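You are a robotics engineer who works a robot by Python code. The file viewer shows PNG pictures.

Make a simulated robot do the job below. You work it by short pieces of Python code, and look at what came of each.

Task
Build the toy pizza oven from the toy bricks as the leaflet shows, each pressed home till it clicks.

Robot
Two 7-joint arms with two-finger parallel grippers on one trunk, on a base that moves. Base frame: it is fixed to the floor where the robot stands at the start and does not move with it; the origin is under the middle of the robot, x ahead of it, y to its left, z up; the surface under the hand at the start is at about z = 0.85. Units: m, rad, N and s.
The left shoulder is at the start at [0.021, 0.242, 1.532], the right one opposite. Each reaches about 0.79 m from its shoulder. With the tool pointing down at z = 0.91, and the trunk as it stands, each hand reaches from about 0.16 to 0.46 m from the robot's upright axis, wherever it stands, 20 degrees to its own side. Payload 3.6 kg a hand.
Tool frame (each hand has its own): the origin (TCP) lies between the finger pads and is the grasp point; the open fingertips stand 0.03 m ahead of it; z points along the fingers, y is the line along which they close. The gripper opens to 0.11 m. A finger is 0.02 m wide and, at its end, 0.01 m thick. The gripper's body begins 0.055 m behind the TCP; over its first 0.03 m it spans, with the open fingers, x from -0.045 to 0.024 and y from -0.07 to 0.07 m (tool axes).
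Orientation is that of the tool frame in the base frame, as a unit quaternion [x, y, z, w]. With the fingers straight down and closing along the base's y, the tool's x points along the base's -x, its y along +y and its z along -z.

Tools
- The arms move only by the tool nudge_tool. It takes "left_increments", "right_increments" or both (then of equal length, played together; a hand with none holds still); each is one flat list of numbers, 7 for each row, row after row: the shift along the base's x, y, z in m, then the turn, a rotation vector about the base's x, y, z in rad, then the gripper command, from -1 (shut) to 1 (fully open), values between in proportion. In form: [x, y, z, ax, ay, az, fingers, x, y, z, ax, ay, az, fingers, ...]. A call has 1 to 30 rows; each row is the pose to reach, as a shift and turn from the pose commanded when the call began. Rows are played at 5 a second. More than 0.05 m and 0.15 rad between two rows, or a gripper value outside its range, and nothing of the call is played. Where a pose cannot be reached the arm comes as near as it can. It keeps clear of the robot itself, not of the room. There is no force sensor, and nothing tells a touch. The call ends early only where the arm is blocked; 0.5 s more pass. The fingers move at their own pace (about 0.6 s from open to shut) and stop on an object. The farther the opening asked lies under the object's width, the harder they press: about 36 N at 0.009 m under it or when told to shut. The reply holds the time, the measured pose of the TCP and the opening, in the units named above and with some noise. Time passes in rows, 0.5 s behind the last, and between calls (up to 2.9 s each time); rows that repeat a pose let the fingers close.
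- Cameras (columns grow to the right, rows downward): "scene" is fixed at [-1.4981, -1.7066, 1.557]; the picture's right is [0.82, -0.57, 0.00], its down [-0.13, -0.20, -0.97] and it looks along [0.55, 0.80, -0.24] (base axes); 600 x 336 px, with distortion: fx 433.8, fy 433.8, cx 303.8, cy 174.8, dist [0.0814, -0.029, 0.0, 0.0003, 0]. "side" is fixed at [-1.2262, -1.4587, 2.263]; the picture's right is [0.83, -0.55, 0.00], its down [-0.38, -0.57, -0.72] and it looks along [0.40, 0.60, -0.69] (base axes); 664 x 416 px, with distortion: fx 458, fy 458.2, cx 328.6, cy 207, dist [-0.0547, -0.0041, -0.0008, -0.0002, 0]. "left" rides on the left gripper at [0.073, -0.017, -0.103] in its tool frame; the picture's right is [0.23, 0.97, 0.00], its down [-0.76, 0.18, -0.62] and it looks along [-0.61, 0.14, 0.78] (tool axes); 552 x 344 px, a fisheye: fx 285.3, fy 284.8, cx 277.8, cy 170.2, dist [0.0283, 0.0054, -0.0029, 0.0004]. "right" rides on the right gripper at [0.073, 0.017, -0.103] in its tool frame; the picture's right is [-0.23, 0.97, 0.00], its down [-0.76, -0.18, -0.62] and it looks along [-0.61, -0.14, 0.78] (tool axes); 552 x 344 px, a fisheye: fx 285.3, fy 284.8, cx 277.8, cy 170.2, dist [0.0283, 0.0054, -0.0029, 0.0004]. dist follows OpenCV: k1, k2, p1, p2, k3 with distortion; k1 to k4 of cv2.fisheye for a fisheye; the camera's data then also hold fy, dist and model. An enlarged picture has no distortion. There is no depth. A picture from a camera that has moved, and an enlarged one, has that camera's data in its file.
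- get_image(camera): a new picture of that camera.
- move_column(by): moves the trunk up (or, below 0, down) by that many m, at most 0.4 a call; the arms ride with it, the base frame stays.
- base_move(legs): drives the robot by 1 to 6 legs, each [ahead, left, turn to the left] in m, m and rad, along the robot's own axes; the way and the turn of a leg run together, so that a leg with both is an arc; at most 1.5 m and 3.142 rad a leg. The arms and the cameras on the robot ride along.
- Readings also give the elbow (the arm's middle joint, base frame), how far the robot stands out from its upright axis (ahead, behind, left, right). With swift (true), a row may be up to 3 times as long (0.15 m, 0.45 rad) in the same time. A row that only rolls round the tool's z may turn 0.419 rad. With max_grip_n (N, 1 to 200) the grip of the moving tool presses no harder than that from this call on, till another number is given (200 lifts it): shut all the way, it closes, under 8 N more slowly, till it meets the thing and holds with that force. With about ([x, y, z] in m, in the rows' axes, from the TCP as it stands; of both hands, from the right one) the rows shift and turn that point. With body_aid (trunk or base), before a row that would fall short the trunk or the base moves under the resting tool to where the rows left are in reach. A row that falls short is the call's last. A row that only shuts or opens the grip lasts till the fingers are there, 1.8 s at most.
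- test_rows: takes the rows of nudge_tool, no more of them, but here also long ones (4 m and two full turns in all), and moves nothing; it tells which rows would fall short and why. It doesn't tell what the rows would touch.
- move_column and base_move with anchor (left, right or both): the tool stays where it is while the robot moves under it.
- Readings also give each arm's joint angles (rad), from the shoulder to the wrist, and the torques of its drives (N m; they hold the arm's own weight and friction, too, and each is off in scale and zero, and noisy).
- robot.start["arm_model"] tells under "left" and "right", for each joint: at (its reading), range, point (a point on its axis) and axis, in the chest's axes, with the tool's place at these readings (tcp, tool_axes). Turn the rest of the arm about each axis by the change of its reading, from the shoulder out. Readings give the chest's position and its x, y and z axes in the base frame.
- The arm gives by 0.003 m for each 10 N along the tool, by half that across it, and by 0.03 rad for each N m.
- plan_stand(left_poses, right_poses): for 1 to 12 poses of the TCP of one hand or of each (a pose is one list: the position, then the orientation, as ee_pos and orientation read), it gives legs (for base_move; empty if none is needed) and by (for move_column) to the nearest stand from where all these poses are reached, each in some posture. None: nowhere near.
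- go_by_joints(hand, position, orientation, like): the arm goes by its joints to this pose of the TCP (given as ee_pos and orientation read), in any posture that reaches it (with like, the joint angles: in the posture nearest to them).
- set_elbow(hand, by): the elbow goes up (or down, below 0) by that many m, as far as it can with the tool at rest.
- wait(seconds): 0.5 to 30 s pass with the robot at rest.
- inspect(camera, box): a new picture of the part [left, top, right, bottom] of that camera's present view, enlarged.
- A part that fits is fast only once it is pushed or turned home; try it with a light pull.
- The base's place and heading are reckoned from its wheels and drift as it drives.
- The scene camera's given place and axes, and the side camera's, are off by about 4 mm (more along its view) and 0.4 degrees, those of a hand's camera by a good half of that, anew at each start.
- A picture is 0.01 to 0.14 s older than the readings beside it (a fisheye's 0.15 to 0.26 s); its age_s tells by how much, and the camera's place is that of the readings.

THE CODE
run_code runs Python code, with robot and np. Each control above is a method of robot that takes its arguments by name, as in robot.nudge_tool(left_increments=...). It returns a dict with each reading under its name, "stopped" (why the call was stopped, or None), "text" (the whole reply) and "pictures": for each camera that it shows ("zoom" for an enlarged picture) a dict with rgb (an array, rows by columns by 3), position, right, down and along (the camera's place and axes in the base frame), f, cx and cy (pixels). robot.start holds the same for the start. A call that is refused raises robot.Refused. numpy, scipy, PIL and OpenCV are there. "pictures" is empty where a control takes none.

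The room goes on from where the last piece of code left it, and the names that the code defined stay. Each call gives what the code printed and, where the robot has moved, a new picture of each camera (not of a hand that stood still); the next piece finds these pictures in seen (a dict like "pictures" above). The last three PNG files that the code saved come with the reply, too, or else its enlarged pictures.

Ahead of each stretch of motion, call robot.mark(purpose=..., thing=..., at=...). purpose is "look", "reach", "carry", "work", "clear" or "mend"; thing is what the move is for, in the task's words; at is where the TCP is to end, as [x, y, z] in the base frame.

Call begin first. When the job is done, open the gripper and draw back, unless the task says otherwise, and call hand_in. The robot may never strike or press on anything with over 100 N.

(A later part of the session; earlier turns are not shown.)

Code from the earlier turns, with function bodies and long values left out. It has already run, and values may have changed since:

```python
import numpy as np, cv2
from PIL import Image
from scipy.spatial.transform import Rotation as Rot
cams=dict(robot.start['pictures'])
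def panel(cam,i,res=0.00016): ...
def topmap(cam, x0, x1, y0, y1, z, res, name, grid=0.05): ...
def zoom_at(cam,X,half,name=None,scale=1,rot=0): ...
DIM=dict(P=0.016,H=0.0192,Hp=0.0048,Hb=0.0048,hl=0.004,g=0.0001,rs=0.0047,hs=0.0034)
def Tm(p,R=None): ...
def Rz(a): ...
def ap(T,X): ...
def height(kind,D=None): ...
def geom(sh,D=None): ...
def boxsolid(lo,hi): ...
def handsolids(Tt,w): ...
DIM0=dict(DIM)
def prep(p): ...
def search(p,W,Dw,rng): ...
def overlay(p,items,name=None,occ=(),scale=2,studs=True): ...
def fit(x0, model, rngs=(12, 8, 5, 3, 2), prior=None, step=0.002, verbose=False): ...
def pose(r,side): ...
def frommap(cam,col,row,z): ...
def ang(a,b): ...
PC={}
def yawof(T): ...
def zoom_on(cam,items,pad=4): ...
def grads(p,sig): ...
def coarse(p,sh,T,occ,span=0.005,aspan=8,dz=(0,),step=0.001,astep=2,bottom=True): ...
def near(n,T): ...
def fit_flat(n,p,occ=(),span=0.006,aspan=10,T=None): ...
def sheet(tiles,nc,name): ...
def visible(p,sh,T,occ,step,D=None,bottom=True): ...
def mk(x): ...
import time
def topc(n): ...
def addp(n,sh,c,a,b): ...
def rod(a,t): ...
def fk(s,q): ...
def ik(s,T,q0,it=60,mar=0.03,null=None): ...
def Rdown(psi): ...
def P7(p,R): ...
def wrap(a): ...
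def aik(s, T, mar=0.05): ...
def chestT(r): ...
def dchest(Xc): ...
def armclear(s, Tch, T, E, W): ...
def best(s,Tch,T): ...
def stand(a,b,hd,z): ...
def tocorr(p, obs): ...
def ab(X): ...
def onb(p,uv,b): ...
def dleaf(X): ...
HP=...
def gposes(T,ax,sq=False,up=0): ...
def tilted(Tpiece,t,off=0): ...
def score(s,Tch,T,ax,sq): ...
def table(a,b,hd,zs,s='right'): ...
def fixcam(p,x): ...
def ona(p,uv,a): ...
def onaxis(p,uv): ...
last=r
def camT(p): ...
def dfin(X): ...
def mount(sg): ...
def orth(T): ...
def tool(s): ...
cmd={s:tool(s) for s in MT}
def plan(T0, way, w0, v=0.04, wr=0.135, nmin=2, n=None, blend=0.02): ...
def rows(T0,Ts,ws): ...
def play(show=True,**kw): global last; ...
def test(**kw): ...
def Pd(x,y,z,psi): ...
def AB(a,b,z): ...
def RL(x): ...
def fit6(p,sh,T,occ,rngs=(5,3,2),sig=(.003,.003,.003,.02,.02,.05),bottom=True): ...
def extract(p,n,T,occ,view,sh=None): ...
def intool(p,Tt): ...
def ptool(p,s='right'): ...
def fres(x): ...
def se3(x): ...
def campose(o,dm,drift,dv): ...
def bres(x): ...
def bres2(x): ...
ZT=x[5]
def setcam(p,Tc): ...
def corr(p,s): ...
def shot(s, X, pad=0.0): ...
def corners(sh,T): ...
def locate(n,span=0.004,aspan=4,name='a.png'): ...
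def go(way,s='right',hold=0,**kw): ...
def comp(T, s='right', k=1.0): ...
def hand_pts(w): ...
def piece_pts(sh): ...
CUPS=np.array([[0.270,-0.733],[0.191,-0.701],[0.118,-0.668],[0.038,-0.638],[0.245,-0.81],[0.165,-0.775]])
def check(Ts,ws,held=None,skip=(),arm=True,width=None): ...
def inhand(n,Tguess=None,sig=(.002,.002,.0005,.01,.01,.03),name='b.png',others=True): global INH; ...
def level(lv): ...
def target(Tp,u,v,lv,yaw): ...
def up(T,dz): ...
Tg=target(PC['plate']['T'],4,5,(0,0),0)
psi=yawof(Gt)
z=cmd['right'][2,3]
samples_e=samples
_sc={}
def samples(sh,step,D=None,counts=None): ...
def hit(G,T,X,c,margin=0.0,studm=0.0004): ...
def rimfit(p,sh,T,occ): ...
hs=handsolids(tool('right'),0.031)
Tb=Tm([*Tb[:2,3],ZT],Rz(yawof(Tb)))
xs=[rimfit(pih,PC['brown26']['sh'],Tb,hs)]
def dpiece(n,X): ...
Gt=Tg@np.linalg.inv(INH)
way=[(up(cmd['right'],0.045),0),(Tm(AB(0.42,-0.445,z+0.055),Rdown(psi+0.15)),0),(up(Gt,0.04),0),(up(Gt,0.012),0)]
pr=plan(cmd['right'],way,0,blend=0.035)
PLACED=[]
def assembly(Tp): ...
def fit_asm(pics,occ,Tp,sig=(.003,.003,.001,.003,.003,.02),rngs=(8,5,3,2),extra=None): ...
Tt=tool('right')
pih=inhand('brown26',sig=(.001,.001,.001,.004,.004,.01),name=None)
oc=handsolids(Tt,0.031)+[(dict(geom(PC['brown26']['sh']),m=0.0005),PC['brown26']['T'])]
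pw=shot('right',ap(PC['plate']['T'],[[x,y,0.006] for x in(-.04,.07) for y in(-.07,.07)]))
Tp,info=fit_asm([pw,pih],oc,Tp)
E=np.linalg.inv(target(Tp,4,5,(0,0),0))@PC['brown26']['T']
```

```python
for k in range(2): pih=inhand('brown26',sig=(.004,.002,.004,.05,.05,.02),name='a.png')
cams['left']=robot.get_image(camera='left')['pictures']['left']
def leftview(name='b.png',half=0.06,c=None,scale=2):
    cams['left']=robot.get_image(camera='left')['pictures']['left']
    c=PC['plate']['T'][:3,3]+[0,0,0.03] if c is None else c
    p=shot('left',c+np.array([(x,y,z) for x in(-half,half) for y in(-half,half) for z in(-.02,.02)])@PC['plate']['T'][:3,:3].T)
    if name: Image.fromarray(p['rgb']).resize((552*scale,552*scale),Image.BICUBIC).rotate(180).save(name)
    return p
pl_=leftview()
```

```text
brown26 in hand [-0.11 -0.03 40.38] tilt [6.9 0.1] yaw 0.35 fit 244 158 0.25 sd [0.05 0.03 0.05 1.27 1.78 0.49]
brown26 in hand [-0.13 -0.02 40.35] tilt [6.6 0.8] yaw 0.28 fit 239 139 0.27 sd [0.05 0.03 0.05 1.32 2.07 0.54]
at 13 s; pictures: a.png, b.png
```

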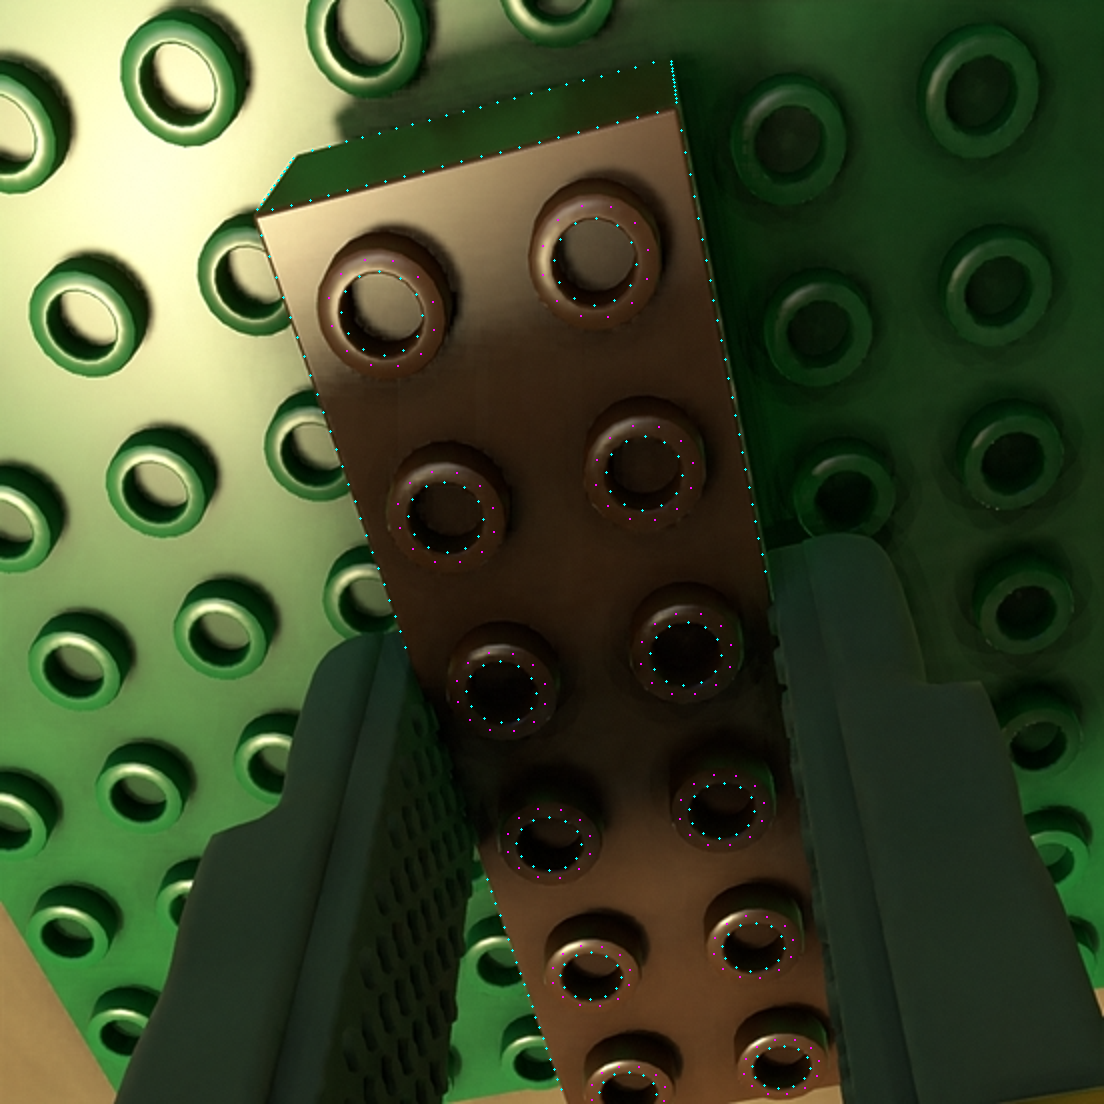

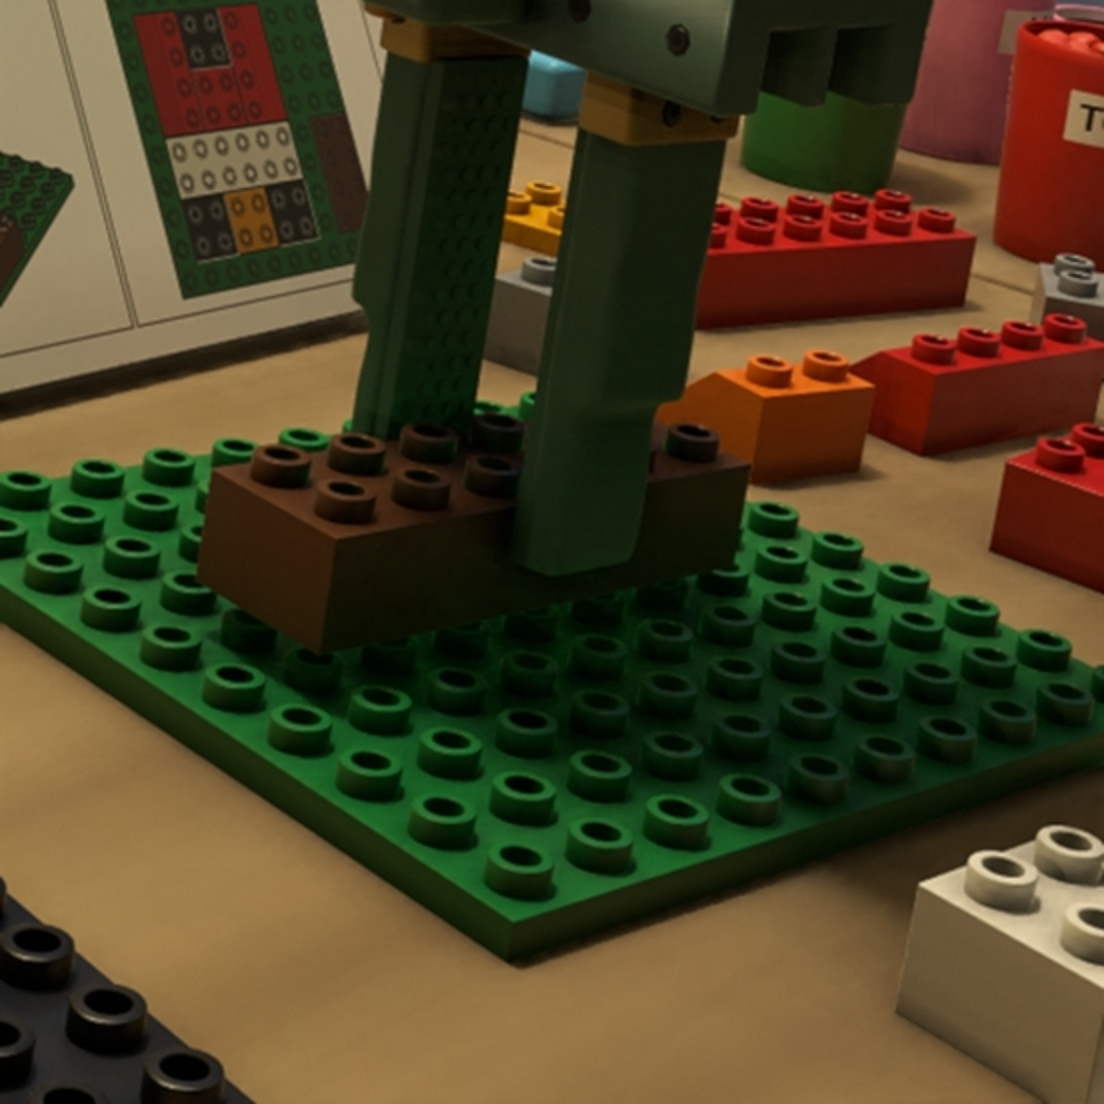

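```python
def rel(n,Tp,spec):
    E=np.linalg.inv(target(Tp,*spec))@PC[n]['T']; rv=Rot.from_matrix(E[:3,:3]).as_rotvec(); rv[2]=(yawof(E)+np.pi/4)%(np.pi/2)-np.pi/4
    print('  off place: mm',np.round(E[:3,3]*1000,2),'tilt',np.round(E[:2,2]*1000,1),'yaw mrad',round(rv[2]*1000,1)); return E
spec=(4,5,(0,0),0); E=rel('brown26',Tp,spec)
def toward(n,Tp,spec,dz,tilt=1.0):
    # new command that puts the piece dz above its place
    Tg=target(Tp,*spec); A=PC[n]['T']; k=np.round(wrap(yawof(A)-yawof(Tg))/(np.pi/2)); Tg=Tg@Tm([0,0,dz],Rz(k*np.pi/2))
    rv=Rot.from_matrix(Tg[:3,:3]@A[:3,:3].T).as_rotvec(); rv[:2]*=tilt
    D=Tm(Tg[:3,3],Rot.from_rotvec(rv).as_matrix())@Tm(-A[:3,3]); return D@cmd['right']
G=toward('brown26',Tp,spec,0.007,0.5)
r=play(right=([G],[0.0]))
def measure(n,spec,name='a.png',sig=(.003,.002,.003,.03,.03,.02)):
    global Tp
    Tt=tool('right'); w=last['right_gripper_width']+0.001
    pih=inhand(n,sig=sig,name=None)
    oc=handsolids(Tt,w)+[(dict(geom(PC[n]['sh']),m=0.0005),PC[n]['T'])]
    pw=shot('right',ap(Tt,[[x,y,0.04] for x in(-.04,.06) for y in(-.07,.07)]))
    T2,info=fit_asm([pw,pih],oc,Tp); print('  plate moved',np.round((T2-Tp)[:3,3]*1000,2),np.round(Rot.from_matrix(T2[:3,:3]@Tp[:3,:3].T).as_rotvec()*1000,1),info['n'],info['good'],round(info['med'],2))
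    Tp=T2; PC['plate']['T']=Tp
    for m,L in PLACED: PC[m]['T']=Tp@L
    if name:
        it=assembly(Tp)+[(PC[n]['sh'],PC[n]['T'])]; hs=handsolids(Tt,w)
        Image.fromarray(np.hstack([np.array(overlay(p,it,None,hs,scale=1,studs=False)) for p in(pw,pih)])).save(name)
    return rel(n,Tp,spec)
E=measure('brown26',spec)
```

```text
off place: mm [1.58 0.1  7.85] tilt [5.5 3.7] yaw mrad -5.0
right t 13.5 pos [ 0.2716 -0.3228  0.9018] err mm [-1.1 -1.9 -1.1] mrad [ 5.4  2.6 -3.2] w 0.0302 q [-0.468, -0.089, 0.148, 1.611, 0.368, -1.337, -0.017] tau [-1.23, -0.68, -0.02, 5.32, -0.1, -0.07, 0.02] elbow [ 0.2374 -0.4126  1.2427] chest z 1.5325
brown26 in hand [-0.11 -0.03 40.29] tilt [7.5 1. ] yaw 0.25 fit 239 147 0.28 sd [0.05 0.04 0.06 1.43 2.05 0.5 ]
  plate moved [ 0.73  0.35 -0.69] [-3.3  2.1 -0.1] 986 757 0.16
  off place: mm [1.15 0.38 6.96] tilt [7.5 2.8] yaw mrad -3.8
at 14 s; pictures: scene, side, a.png
```

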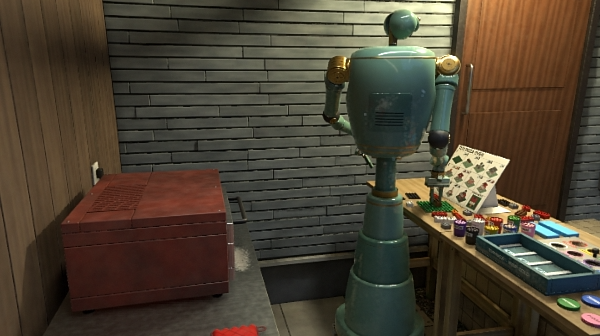

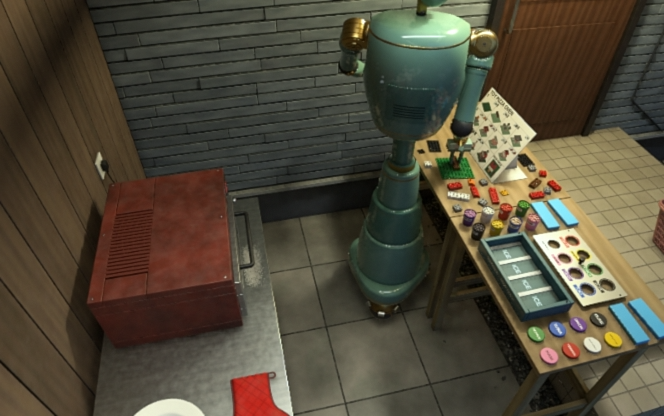

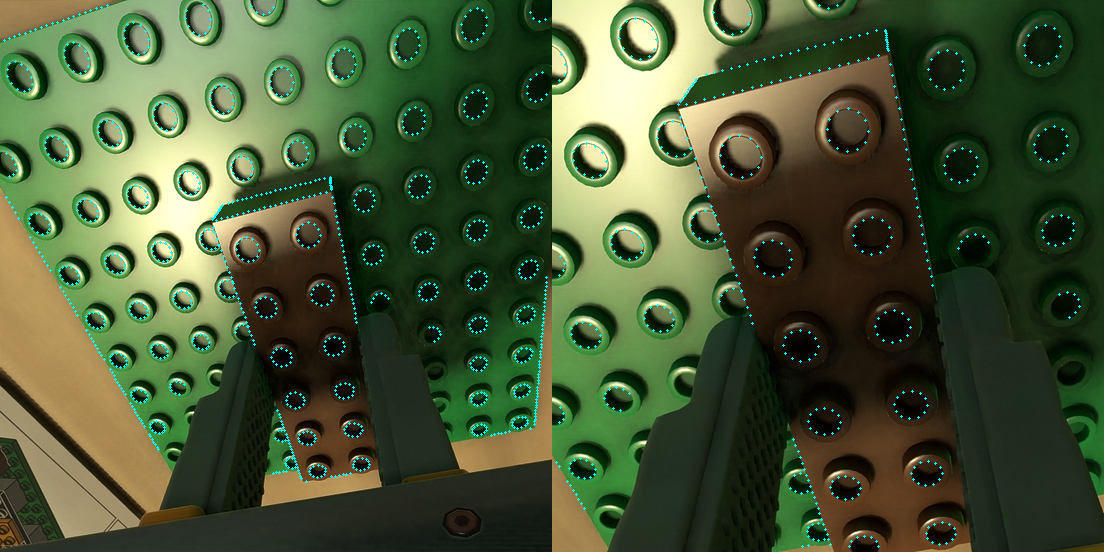

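```python
g=robot.get_image(camera='right'); print(g['pictures']['right']['age_s'],g['pictures']['right']['position'],cams['right']['position'])
E=measure('brown26',spec,None); print(np.round((tool('right')-cmd['right'])[:3,3]*1000,2))
print(last['text'])
```

```text
0.218 [ 0.2191 -0.3758  1.005 ] [ 0.2191 -0.3758  1.005 ]
brown26 in hand [-0.09 -0.04 40.35] tilt [6.1 1.7] yaw 0.35 fit 239 138 0.3 sd [0.05 0.03 0.05 1.31 1.79 0.49]
  plate moved [-0.   -0.01  0.  ] [-0.3  0.2  0. ] 989 757 0.16
  off place: mm [1.17 0.39 6.91] tilt [6.6 2.1] yaw mrad -5.5
[-1.12 -1.88 -1.14]
t: 13.5
left_ee_pos: [0.1971, 0.0329, 1.0299]
left_orientation: [0.633, 0.684, -0.247, 0.267]
left_gripper_width: 0.1102
left_joint angles: [0.695, 0.258, -1.215, 0.965, 2.04, -1.518, -1.41]
left_joint torques: [16.44, 0.0, 4.21, 3.02, 0.6, 0.3, -0.03]
left_elbow: [-0.068, 0.1212, 1.3011]
right_ee_pos: [0.2735, -0.3221, 0.9033]
right_orientation: [-0.485, 0.875, 0.002, 0.0]
right_gripper_width: 0.0302
right_joint angles: [-0.468, -0.089, 0.148, 1.611, 0.368, -1.337, -0.017]
right_joint torques: [-1.23, -0.68, -0.02, 5.32, -0.1, -0.07, 0.02]
right_elbow: [0.073, -0.4704, 1.2427]
right joints allow a turn about the tool's z of: [0.0, -5.061]
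trunk travel left (down, up): [-0.645, 0.118]
robot x, y, heading: [-0.0189, -0.2484, 0.79]
stands out: [0.496, 0.314, 0.372, 0.319]
chest position: [-0.0157, -0.2464, 1.5325]
chest axes: [[0.7049, 0.7093, -0.0035], [-0.7093, 0.7049, 0.0001], [0.0025, 0.0025, 1.0]]
at 14 s; pictures: 143_zoom.png, 144_zoom.png
```

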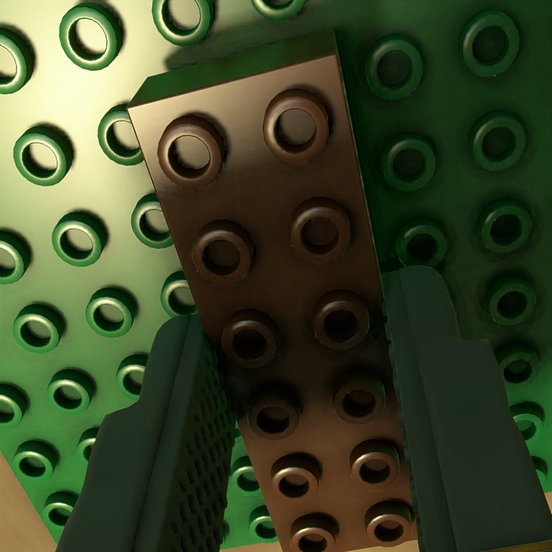

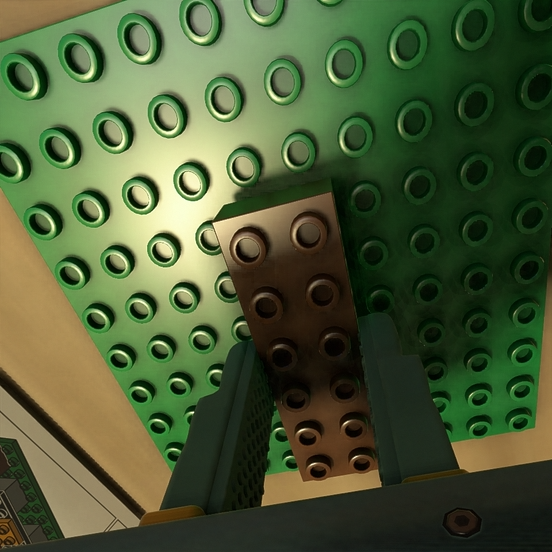

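```python
def settle():
    global last
    last=robot.wait(seconds=0.5); T=tool('right')
    print('t',last['t'],'cam-cmd',np.round((T-cmd['right'])[:3,3]*1000,1),'read-cmd',np.round((pose(last,'right')-cmd['right'])[:3,3]*1000,1),'w',last['right_gripper_width'],'tau',last['right_joint torques'])
settle(); E=measure('brown26',spec,None)
```

```text
t 14.0 cam-cmd [-1.3 -2.  -1. ] read-cmd [ 0.6 -1.3  0.5] w 0.0302 tau [-0.92, -0.27, 0.05, 5.14, -0.06, -0.08, 0.0]
brown26 in hand [-0.08 -0.   40.28] tilt [5.  2.2] yaw 0.36 fit 239 145 0.3 sd [0.04 0.03 0.05 1.35 1.76 0.5 ]
  plate moved [ 0.24 -1.16  0.13] [-0.1 -0.1 -0.2] 1010 797 0.17
  off place: mm [ 0.52 -0.61  6.94] tilt [5.4 1.9] yaw mrad -5.5
at 14 s; pictures: scene, side, 150_zoom.png, 151_zoom.png
```

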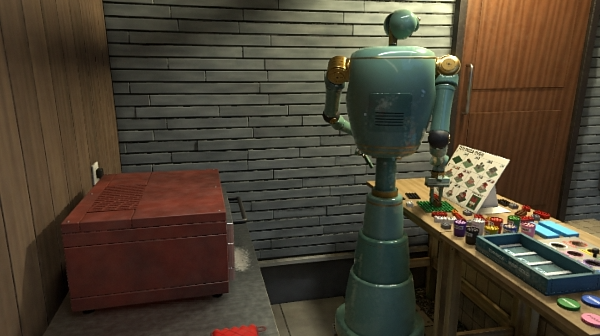

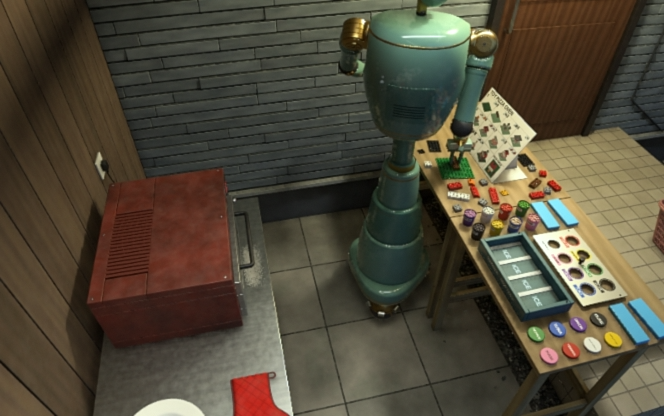

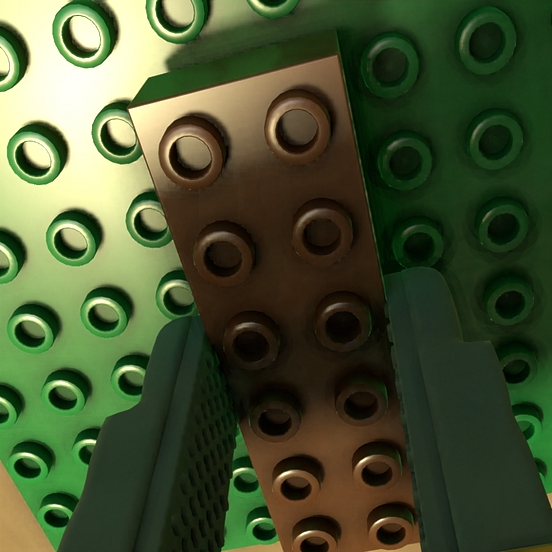

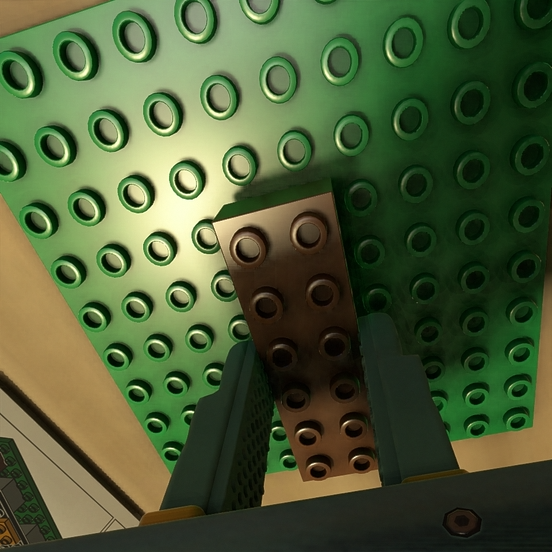

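```python
def force(r0,r1):
    F,P,A=fk('right',r1['right_joint angles']); J=np.vstack([np.cross(A,F[:3,3]-P).T,A.T]); dt=np.array(r1['right_joint torques'])-r0['right_joint torques']
    sg=np.array([.5,.5,.3,.3,.08,.08,.05]); M=np.vstack([J.T/sg[:,None],np.diag([1/10,1/10,1/100,1/.3,1/.3,1/.2])])
    w=np.linalg.lstsq(M,np.r_[dt/sg,np.zeros(6)],rcond=None)[0]; Rc=chestT(r1)[:3,:3]; return np.round(Rc@w[:3],1),np.round(Rc@w[3:],2)
free=last
G=toward('brown26',Tp,spec,0.0,0.3)
robot.mark(purpose='work',thing='brown 2x6 brick',at=[float(v) for v in G[:3,3]])
r=play(right=([up(G,d) for d in(0.006,0.004,0.0015,-0.001,-0.003)],[0.0]*5))
settle(); print(force(free,last)); E=measure('brown26',spec); pl_=leftview()
```

```text
right t 15.2 pos [ 0.2724 -0.3198  0.8983] err mm [-1.1  0.9  5.3] mrad [-4.  -0.7  1.5] w 0.0302 q [-0.452, -0.087, 0.145, 1.59, 0.353, -1.339, -0.014] tau [-1.3, -2.23, -0.81, 0.91, 0.37, 0.18, 0.1] elbow [ 0.2403 -0.4056  1.2382] chest z 1.5327
t 15.7 cam-cmd [-1.2  1.   5.3] read-cmd [ 1.1 -0.9  9. ] w 0.0302 tau [-1.41, -1.78, -0.84, 1.07, 0.28, 0.71, 0.0]
(array([  1.3,   4.1, -21.8]), array([-0.03, -0.17,  0.  ]))
brown26 in hand [-0.04  0.05 40.2 ] tilt [ 6.6 -2.4] yaw 0.25 fit 239 152 0.27 sd [0.05 0.03 0.05 1.26 1.8  0.47]
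  plate moved [-0.73  1.74 -0.96] [ 1.9 -0.3  0.8] 947 759 0.16
  off place: mm [-1.2   0.41  4.33] tilt [-2.9 -3.8] yaw mrad 6.0
at 16 s; pictures: scene, side, a.png, b.png
```

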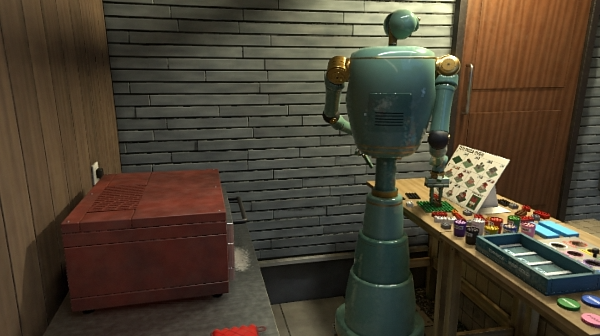

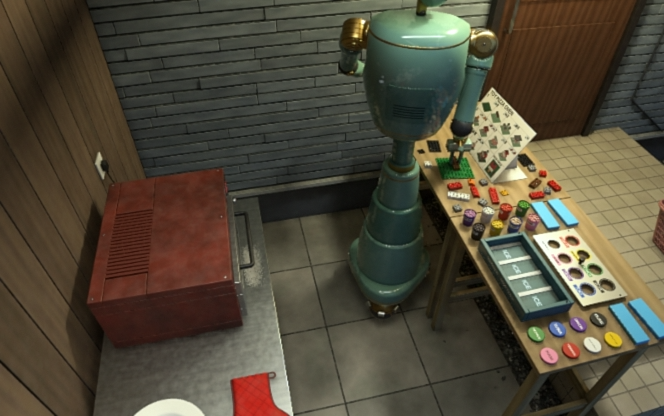

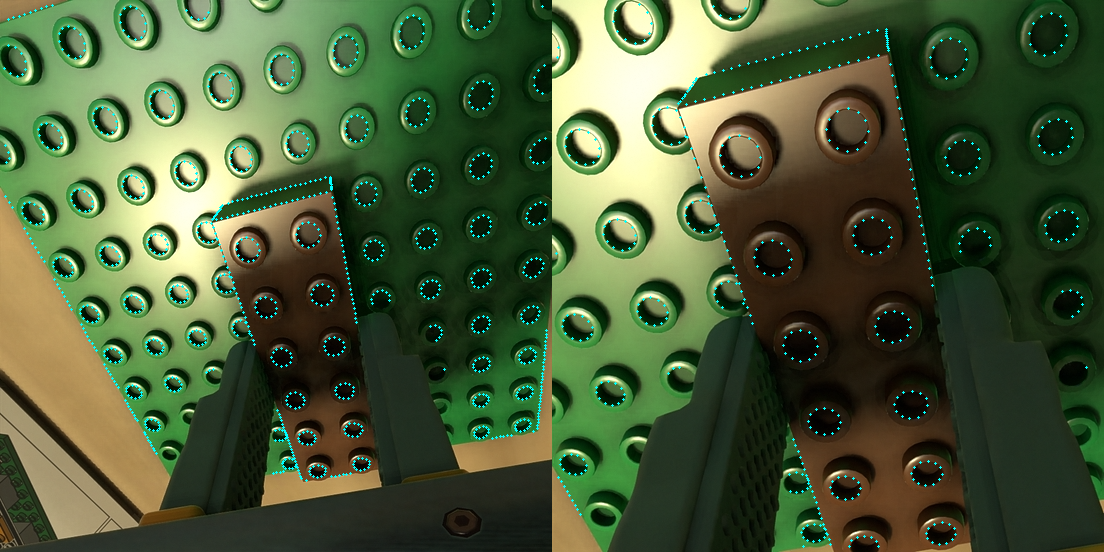

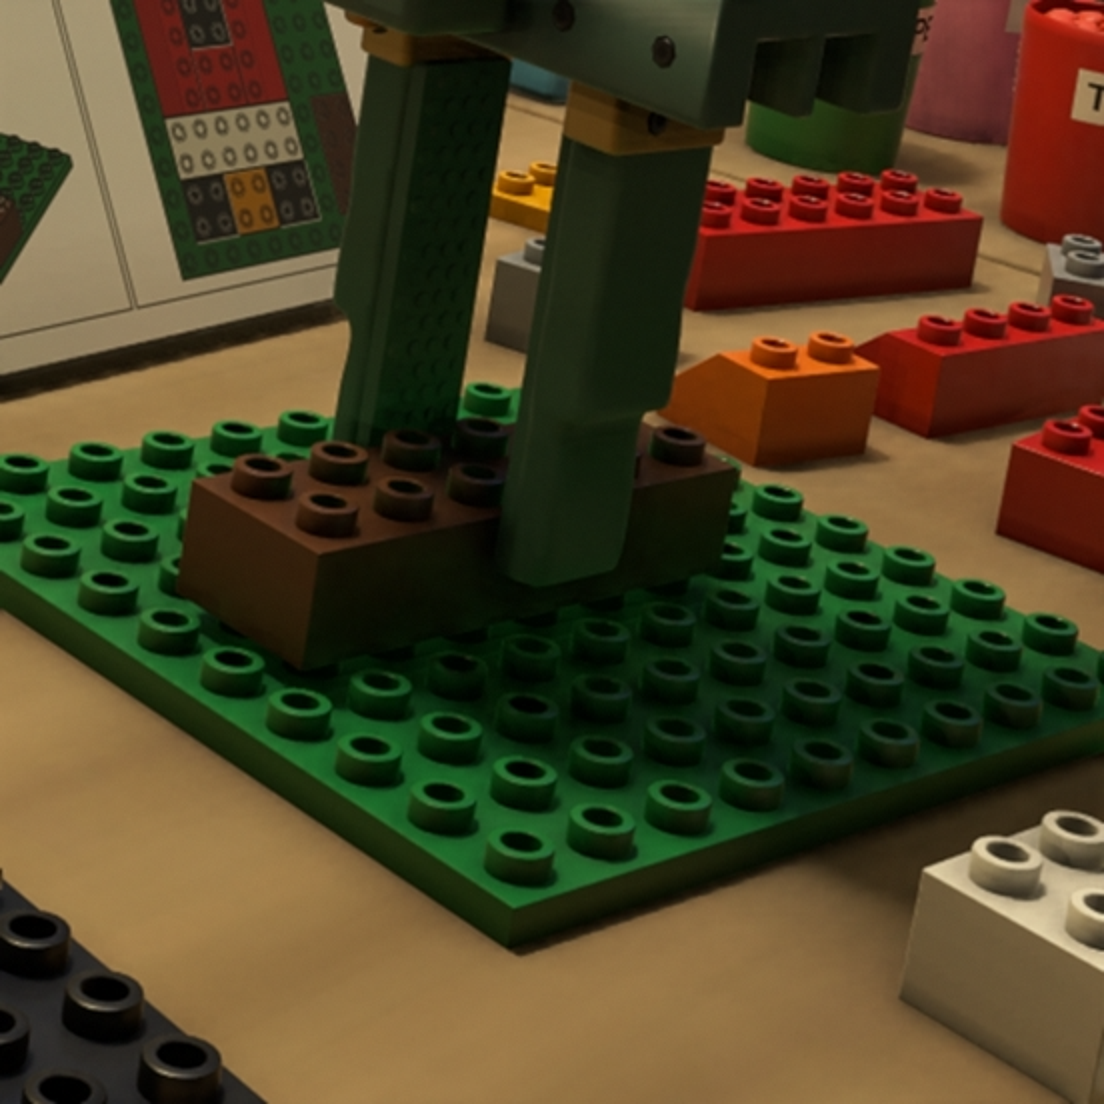

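```python
zc=-0.003
def shifted(n,Tp,spec,k=1.0):
    # same height of command, with the side and yaw error taken out
    E=np.linalg.inv(target(Tp,*spec))@PC[n]['T']; G=toward(n,Tp,spec,E[2,3],0.0); return G
G0=up(shifted('brown26',Tp,spec),-zc)
r=play(right=([up(cmd['right'],0.005),up(G0,0.003)],[0.0]*2)); zc=0.003
settle(); print(force(free,last)); E=measure('brown26',spec,None)
```

```text
right t 16.2 pos [ 0.2723 -0.3196  0.8983] err mm [-0.3  1.9 -0.7] mrad [-3.7 -1.2  7.3] w 0.0302 q [-0.456, -0.089, 0.143, 1.595, 0.349, -1.337, -0.012] tau [-1.85, -0.71, -0.51, 4.34, 0.1, -0.15, -0.05] elbow [ 0.2391 -0.4056  1.2443] chest z 1.533
t 16.7 cam-cmd [0.3 1.  0.9] read-cmd [-0.1  1.4  1.5] w 0.0302 tau [-1.04, -0.65, -0.14, 4.04, 0.06, -0.31, 0.04]
(array([-0.3,  0.6, -2.9]), array([-0.21,  0.24, -0.04]))
brown26 in hand [-0.05  0.04 40.3 ] tilt [ 5.2 -2.9] yaw 0.28 fit 239 147 0.31 sd [0.05 0.03 0.05 1.25 1.85 0.49]
  plate moved [ 0.59 -0.37 -0.06] [11.   5.5 -2.3] 966 453 0.34
  off place: mm [-0.94  0.45  5.83] tilt [ -9.1 -15.3] yaw mrad 6.7
at 17 s; pictures: scene, side, 170_zoom.png, 171_zoom.png
```

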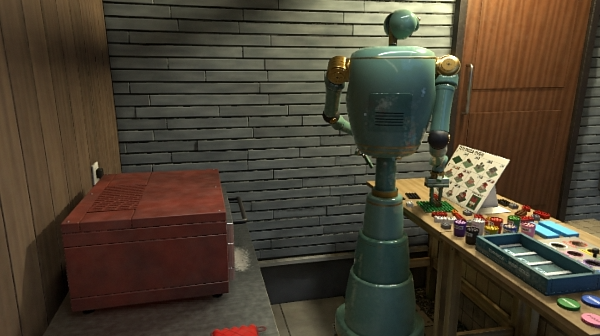

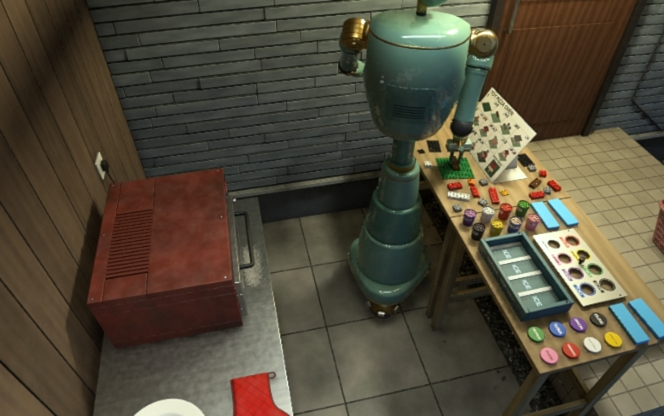

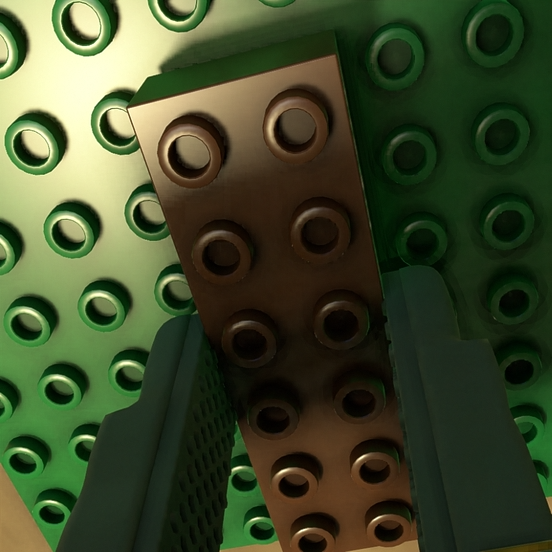

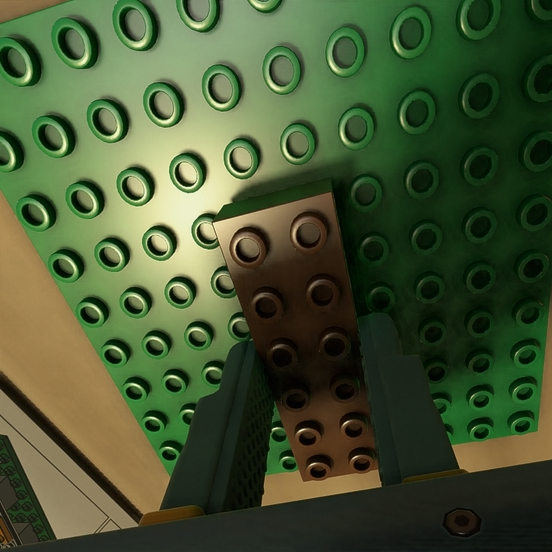

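```python
def fit_asm_r(pics,occ,Tp,extra=()):
    bestr=None
    c=np.asarray(pics[0]['position']); v=(Tp[:3,3]-c); v/=np.linalg.norm(v)
    for T0 in list(extra)+[Tp,'c',Tm(v*0.002)@Tp,Tm(-v*0.002)@Tp]:
        if isinstance(T0,str): T0=coarse(pics[0],PC['plate']['sh'],Tp,list(occ)+[(geom(s),T) for s,T in assembly(Tp)[1:]],0.003,1,dz=(-.002,-.001,0,.001,.002),astep=1,bottom=False)
        T,info=fit_asm(pics,occ,T0,sig=(.004,.004,.004,.01,.01,.02),rngs=(8,6,4,3,2,2))
        if bestr is None or info['good']>bestr[1]['good']: bestr=(T,info)
        if info['good']>0.68*info['n']: break
    return bestr
def measure(n,spec,name='a.png',sig=(.003,.002,.003,.03,.03,.02),held=True):
    global Tp
    Tt=tool('right'); w=last['right_gripper_width']+0.001
    pih=inhand(n,sig=sig,name=None)
    oc=handsolids(Tt,w)+[(dict(geom(PC[n]['sh']),m=0.0005),PC[n]['T'])]
    pw=shot('right',ap(Tt,[[x,y,0.04] for x in(-.04,.06) for y in(-.07,.07)]))
    T2,info=fit_asm_r([pw,pih],oc,Tp); print('  plate moved',np.round((T2-Tp)[:3,3]*1000,2),np.round(Rot.from_matrix(T2[:3,:3]@Tp[:3,:3].T).as_rotvec()*1000,1),info['n'],info['good'],round(info['med'],2))
    Tp=T2; PC['plate']['T']=Tp
    for m,L in PLACED: PC[m]['T']=Tp@L
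    if name:
        it=assembly(Tp)+[(PC[n]['sh'],PC[n]['T'])]; hs=handsolids(Tt,w)
        Image.fromarray(np.hstack([np.array(overlay(p,it,None,hs,scale=1,studs=False)) for p in(pw,pih)])).save(name)
    return rel(n,Tp,spec)
Tp=Tm([*Tp[:2,3],ZT],Rz(yawof(Tp)))
t0=time.time(); E=measure('brown26',spec); print(time.time()-t0); pl_=leftview()
```

```text
brown26 in hand [-0.05  0.02 40.23] tilt [ 5.6 -0.9] yaw 0.26 fit 239 152 0.3 sd [0.05 0.03 0.05 1.41 1.89 0.52]
  plate moved [ 0.2  -0.46 -0.34] [0.2 0.1 2.3] 943 741 0.17
  off place: mm [-1.15  0.24  4.28] tilt [-2.9 -5.3] yaw mrad 4.8
6.476249694824219
at 17 s; pictures: a.png, b.png
```

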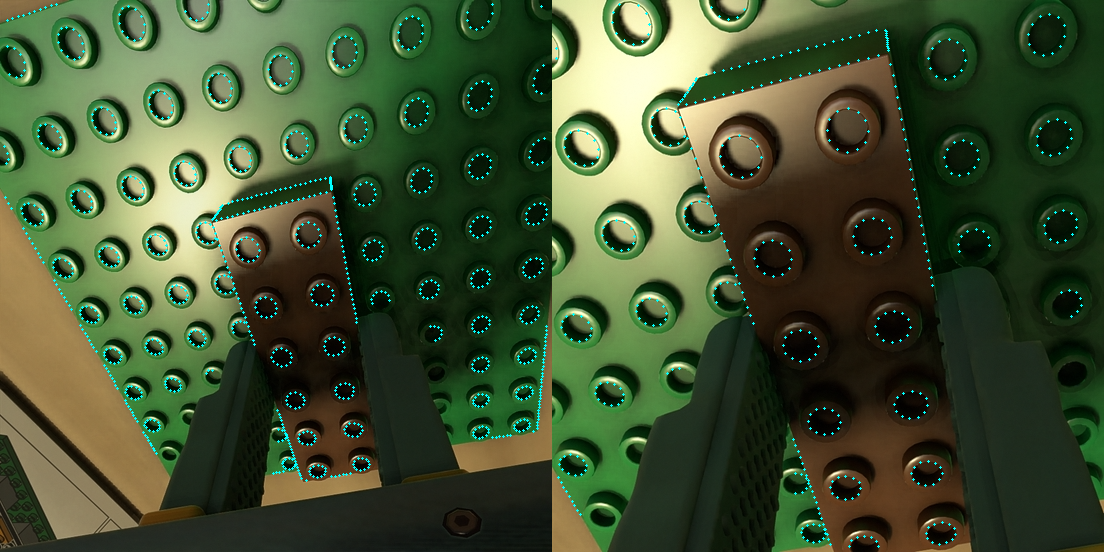

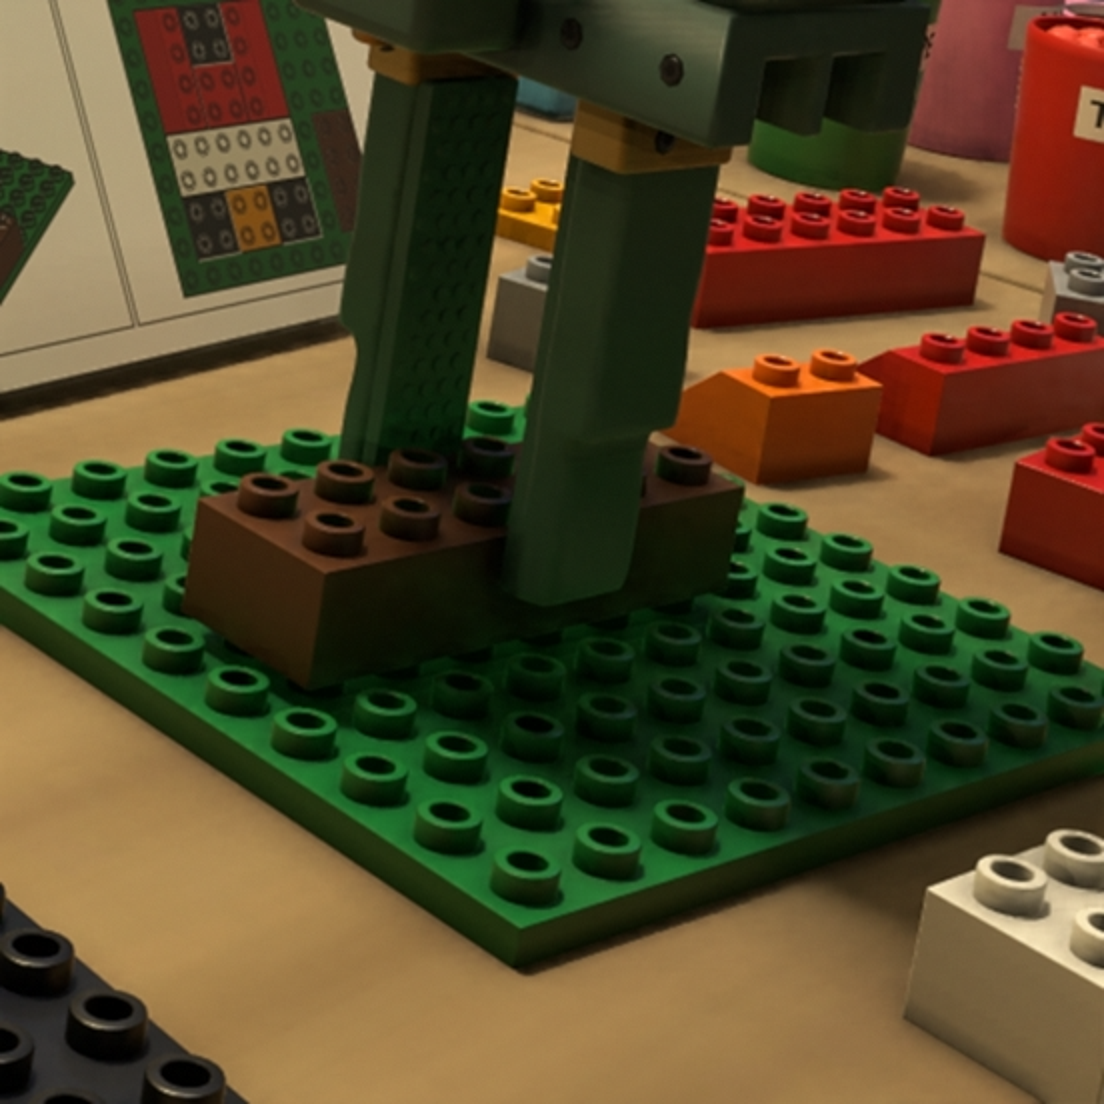

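```python
r=play(right=([up(G0,d) for d in(0.0,-0.003,-0.006,-0.008)],[0.0]*4)); zc=-0.008
settle(); print(force(free,last)); Tp=Tm([*Tp[:2,3],ZT],Rz(yawof(Tp))); E=measure('brown26',spec); pl_=leftview()
```

```text
right t 17.9 pos [ 0.2733 -0.3217  0.9003] err mm [ 0.7 -0.2 12.4] mrad [-0.9  0.9  5.3] w 0.0302 q [-0.454, -0.084, 0.145, 1.59, 0.361, -1.335, -0.019] tau [-4.0, -0.99, 0.28, -1.55, -0.06, 0.44, 0.27] elbow [ 0.2382 -0.4067  1.2417] chest z 1.533
t 18.4 cam-cmd [ 0.8 -0.1 12.4] read-cmd [ 0.   1.3 12.4] w 0.0302 tau [-3.82, -1.1, 0.13, -1.86, 0.13, 0.36, 0.22]
(array([  1.1,   1.5, -30.8]), array([-0.  , -0.02, -0.21]))
brown26 in hand [-0.02  0.03 40.22] tilt [ 5.7 -1.9] yaw 0.25 fit 239 148 0.28 sd [0.05 0.03 0.05 1.3  1.8  0.5 ]
  plate moved [ 0.37 -0.91  0.18] [-1.   0.8 -1.6] 953 741 0.15
  off place: mm [-1.06  0.16  4.25] tilt [-0.8  0.9] yaw mrad 4.8
at 18 s; pictures: scene, side, a.png, b.png
```

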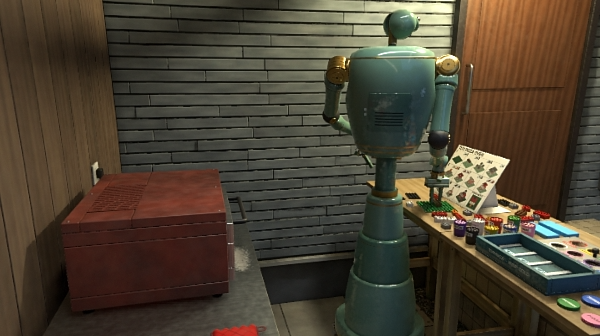

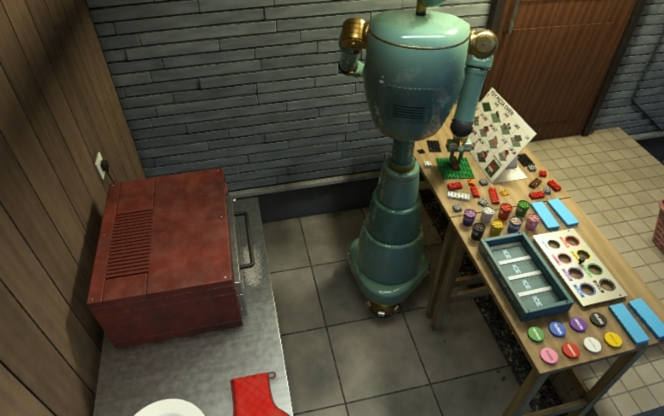

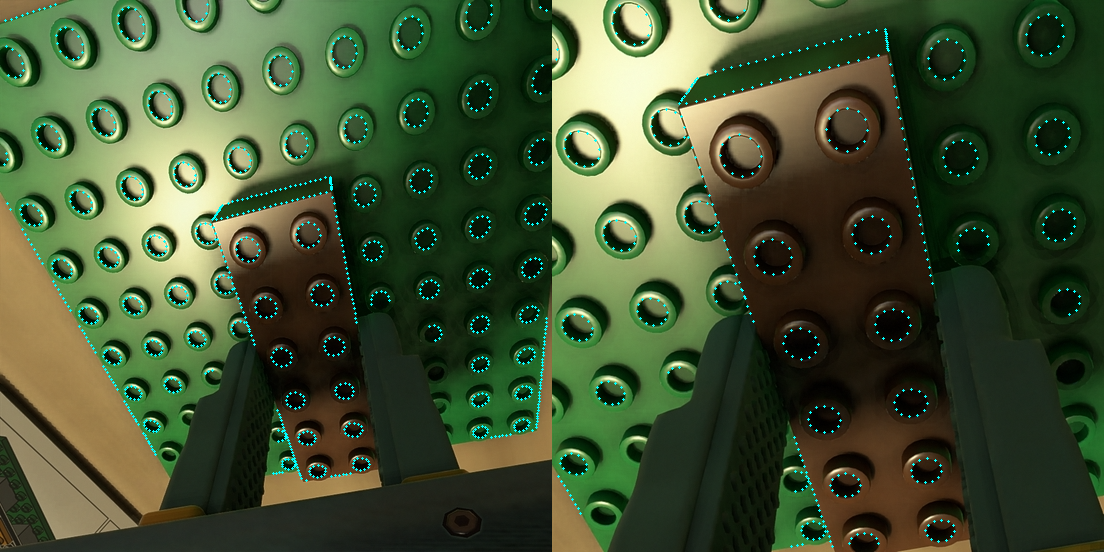

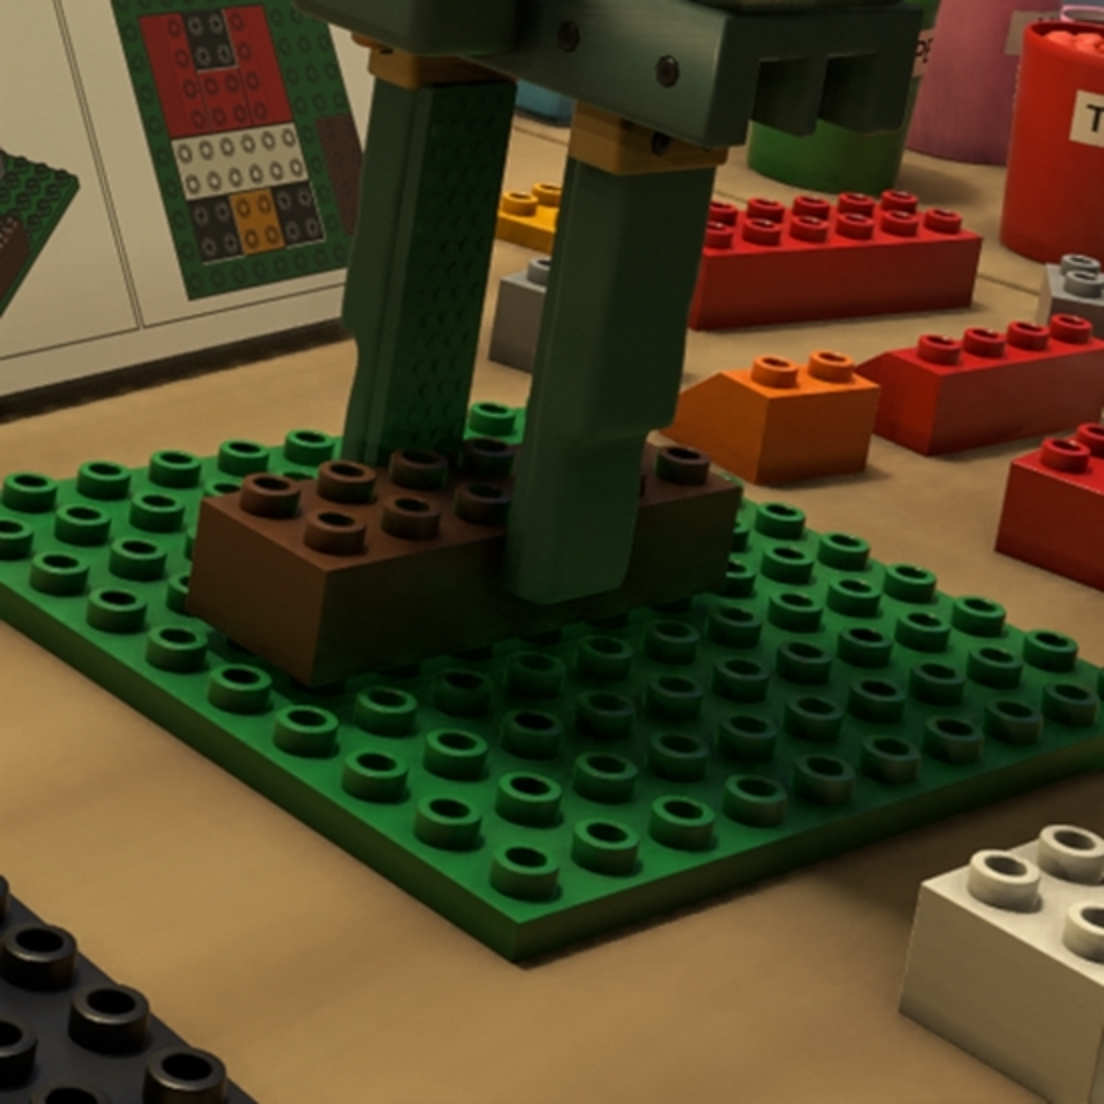

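```python
robot.mark(purpose='mend',thing='brown 2x6 brick',at=[float(v) for v in G0[:3,3]])
r=play(right=([up(G0,d) for d in(0.002,0.009,0.0075,0.0055)],[0.0]*4)); zc=0.0055
settle(); print(force(free,last)); Tp=Tm([*Tp[:2,3],ZT],Rz(yawof(Tp))); E=measure('brown26',spec)
```

```text
right t 19.5 pos [ 0.2717 -0.3217  0.9023] err mm [-0.9 -0.2  0.8] mrad [-0.1  3.3  2.4] w 0.0302 q [-0.464, -0.089, 0.148, 1.609, 0.365, -1.347, -0.014] tau [-0.32, 0.19, -0.15, 4.94, -0.09, -0.02, -0.04] elbow [ 0.2322 -0.4095  1.2425] chest z 1.5305
t 20.0 cam-cmd [-0.8 -0.2  0.9] read-cmd [ 0.2 -2.2  2.3] w 0.0302 tau [-0.8, -0.05, 0.15, 5.14, -0.06, -0.05, 0.01]
(array([ 0.4, -0.1, -0.3]), array([ 0.03,  0.04, -0.01]))
brown26 in hand [-0.04  0.01 40.24] tilt [ 6.1 -1.7] yaw 0.24 fit 239 147 0.28 sd [0.05 0.03 0.06 1.4  1.99 0.54]
  plate moved [-0.93  0.54 -0.63] [0.9 0.8 2.7] 993 778 0.16
  off place: mm [-0.19 -0.04  7.03] tilt [-2.5  2.1] yaw mrad 0.0
at 20 s; pictures: scene, side, a.png
```

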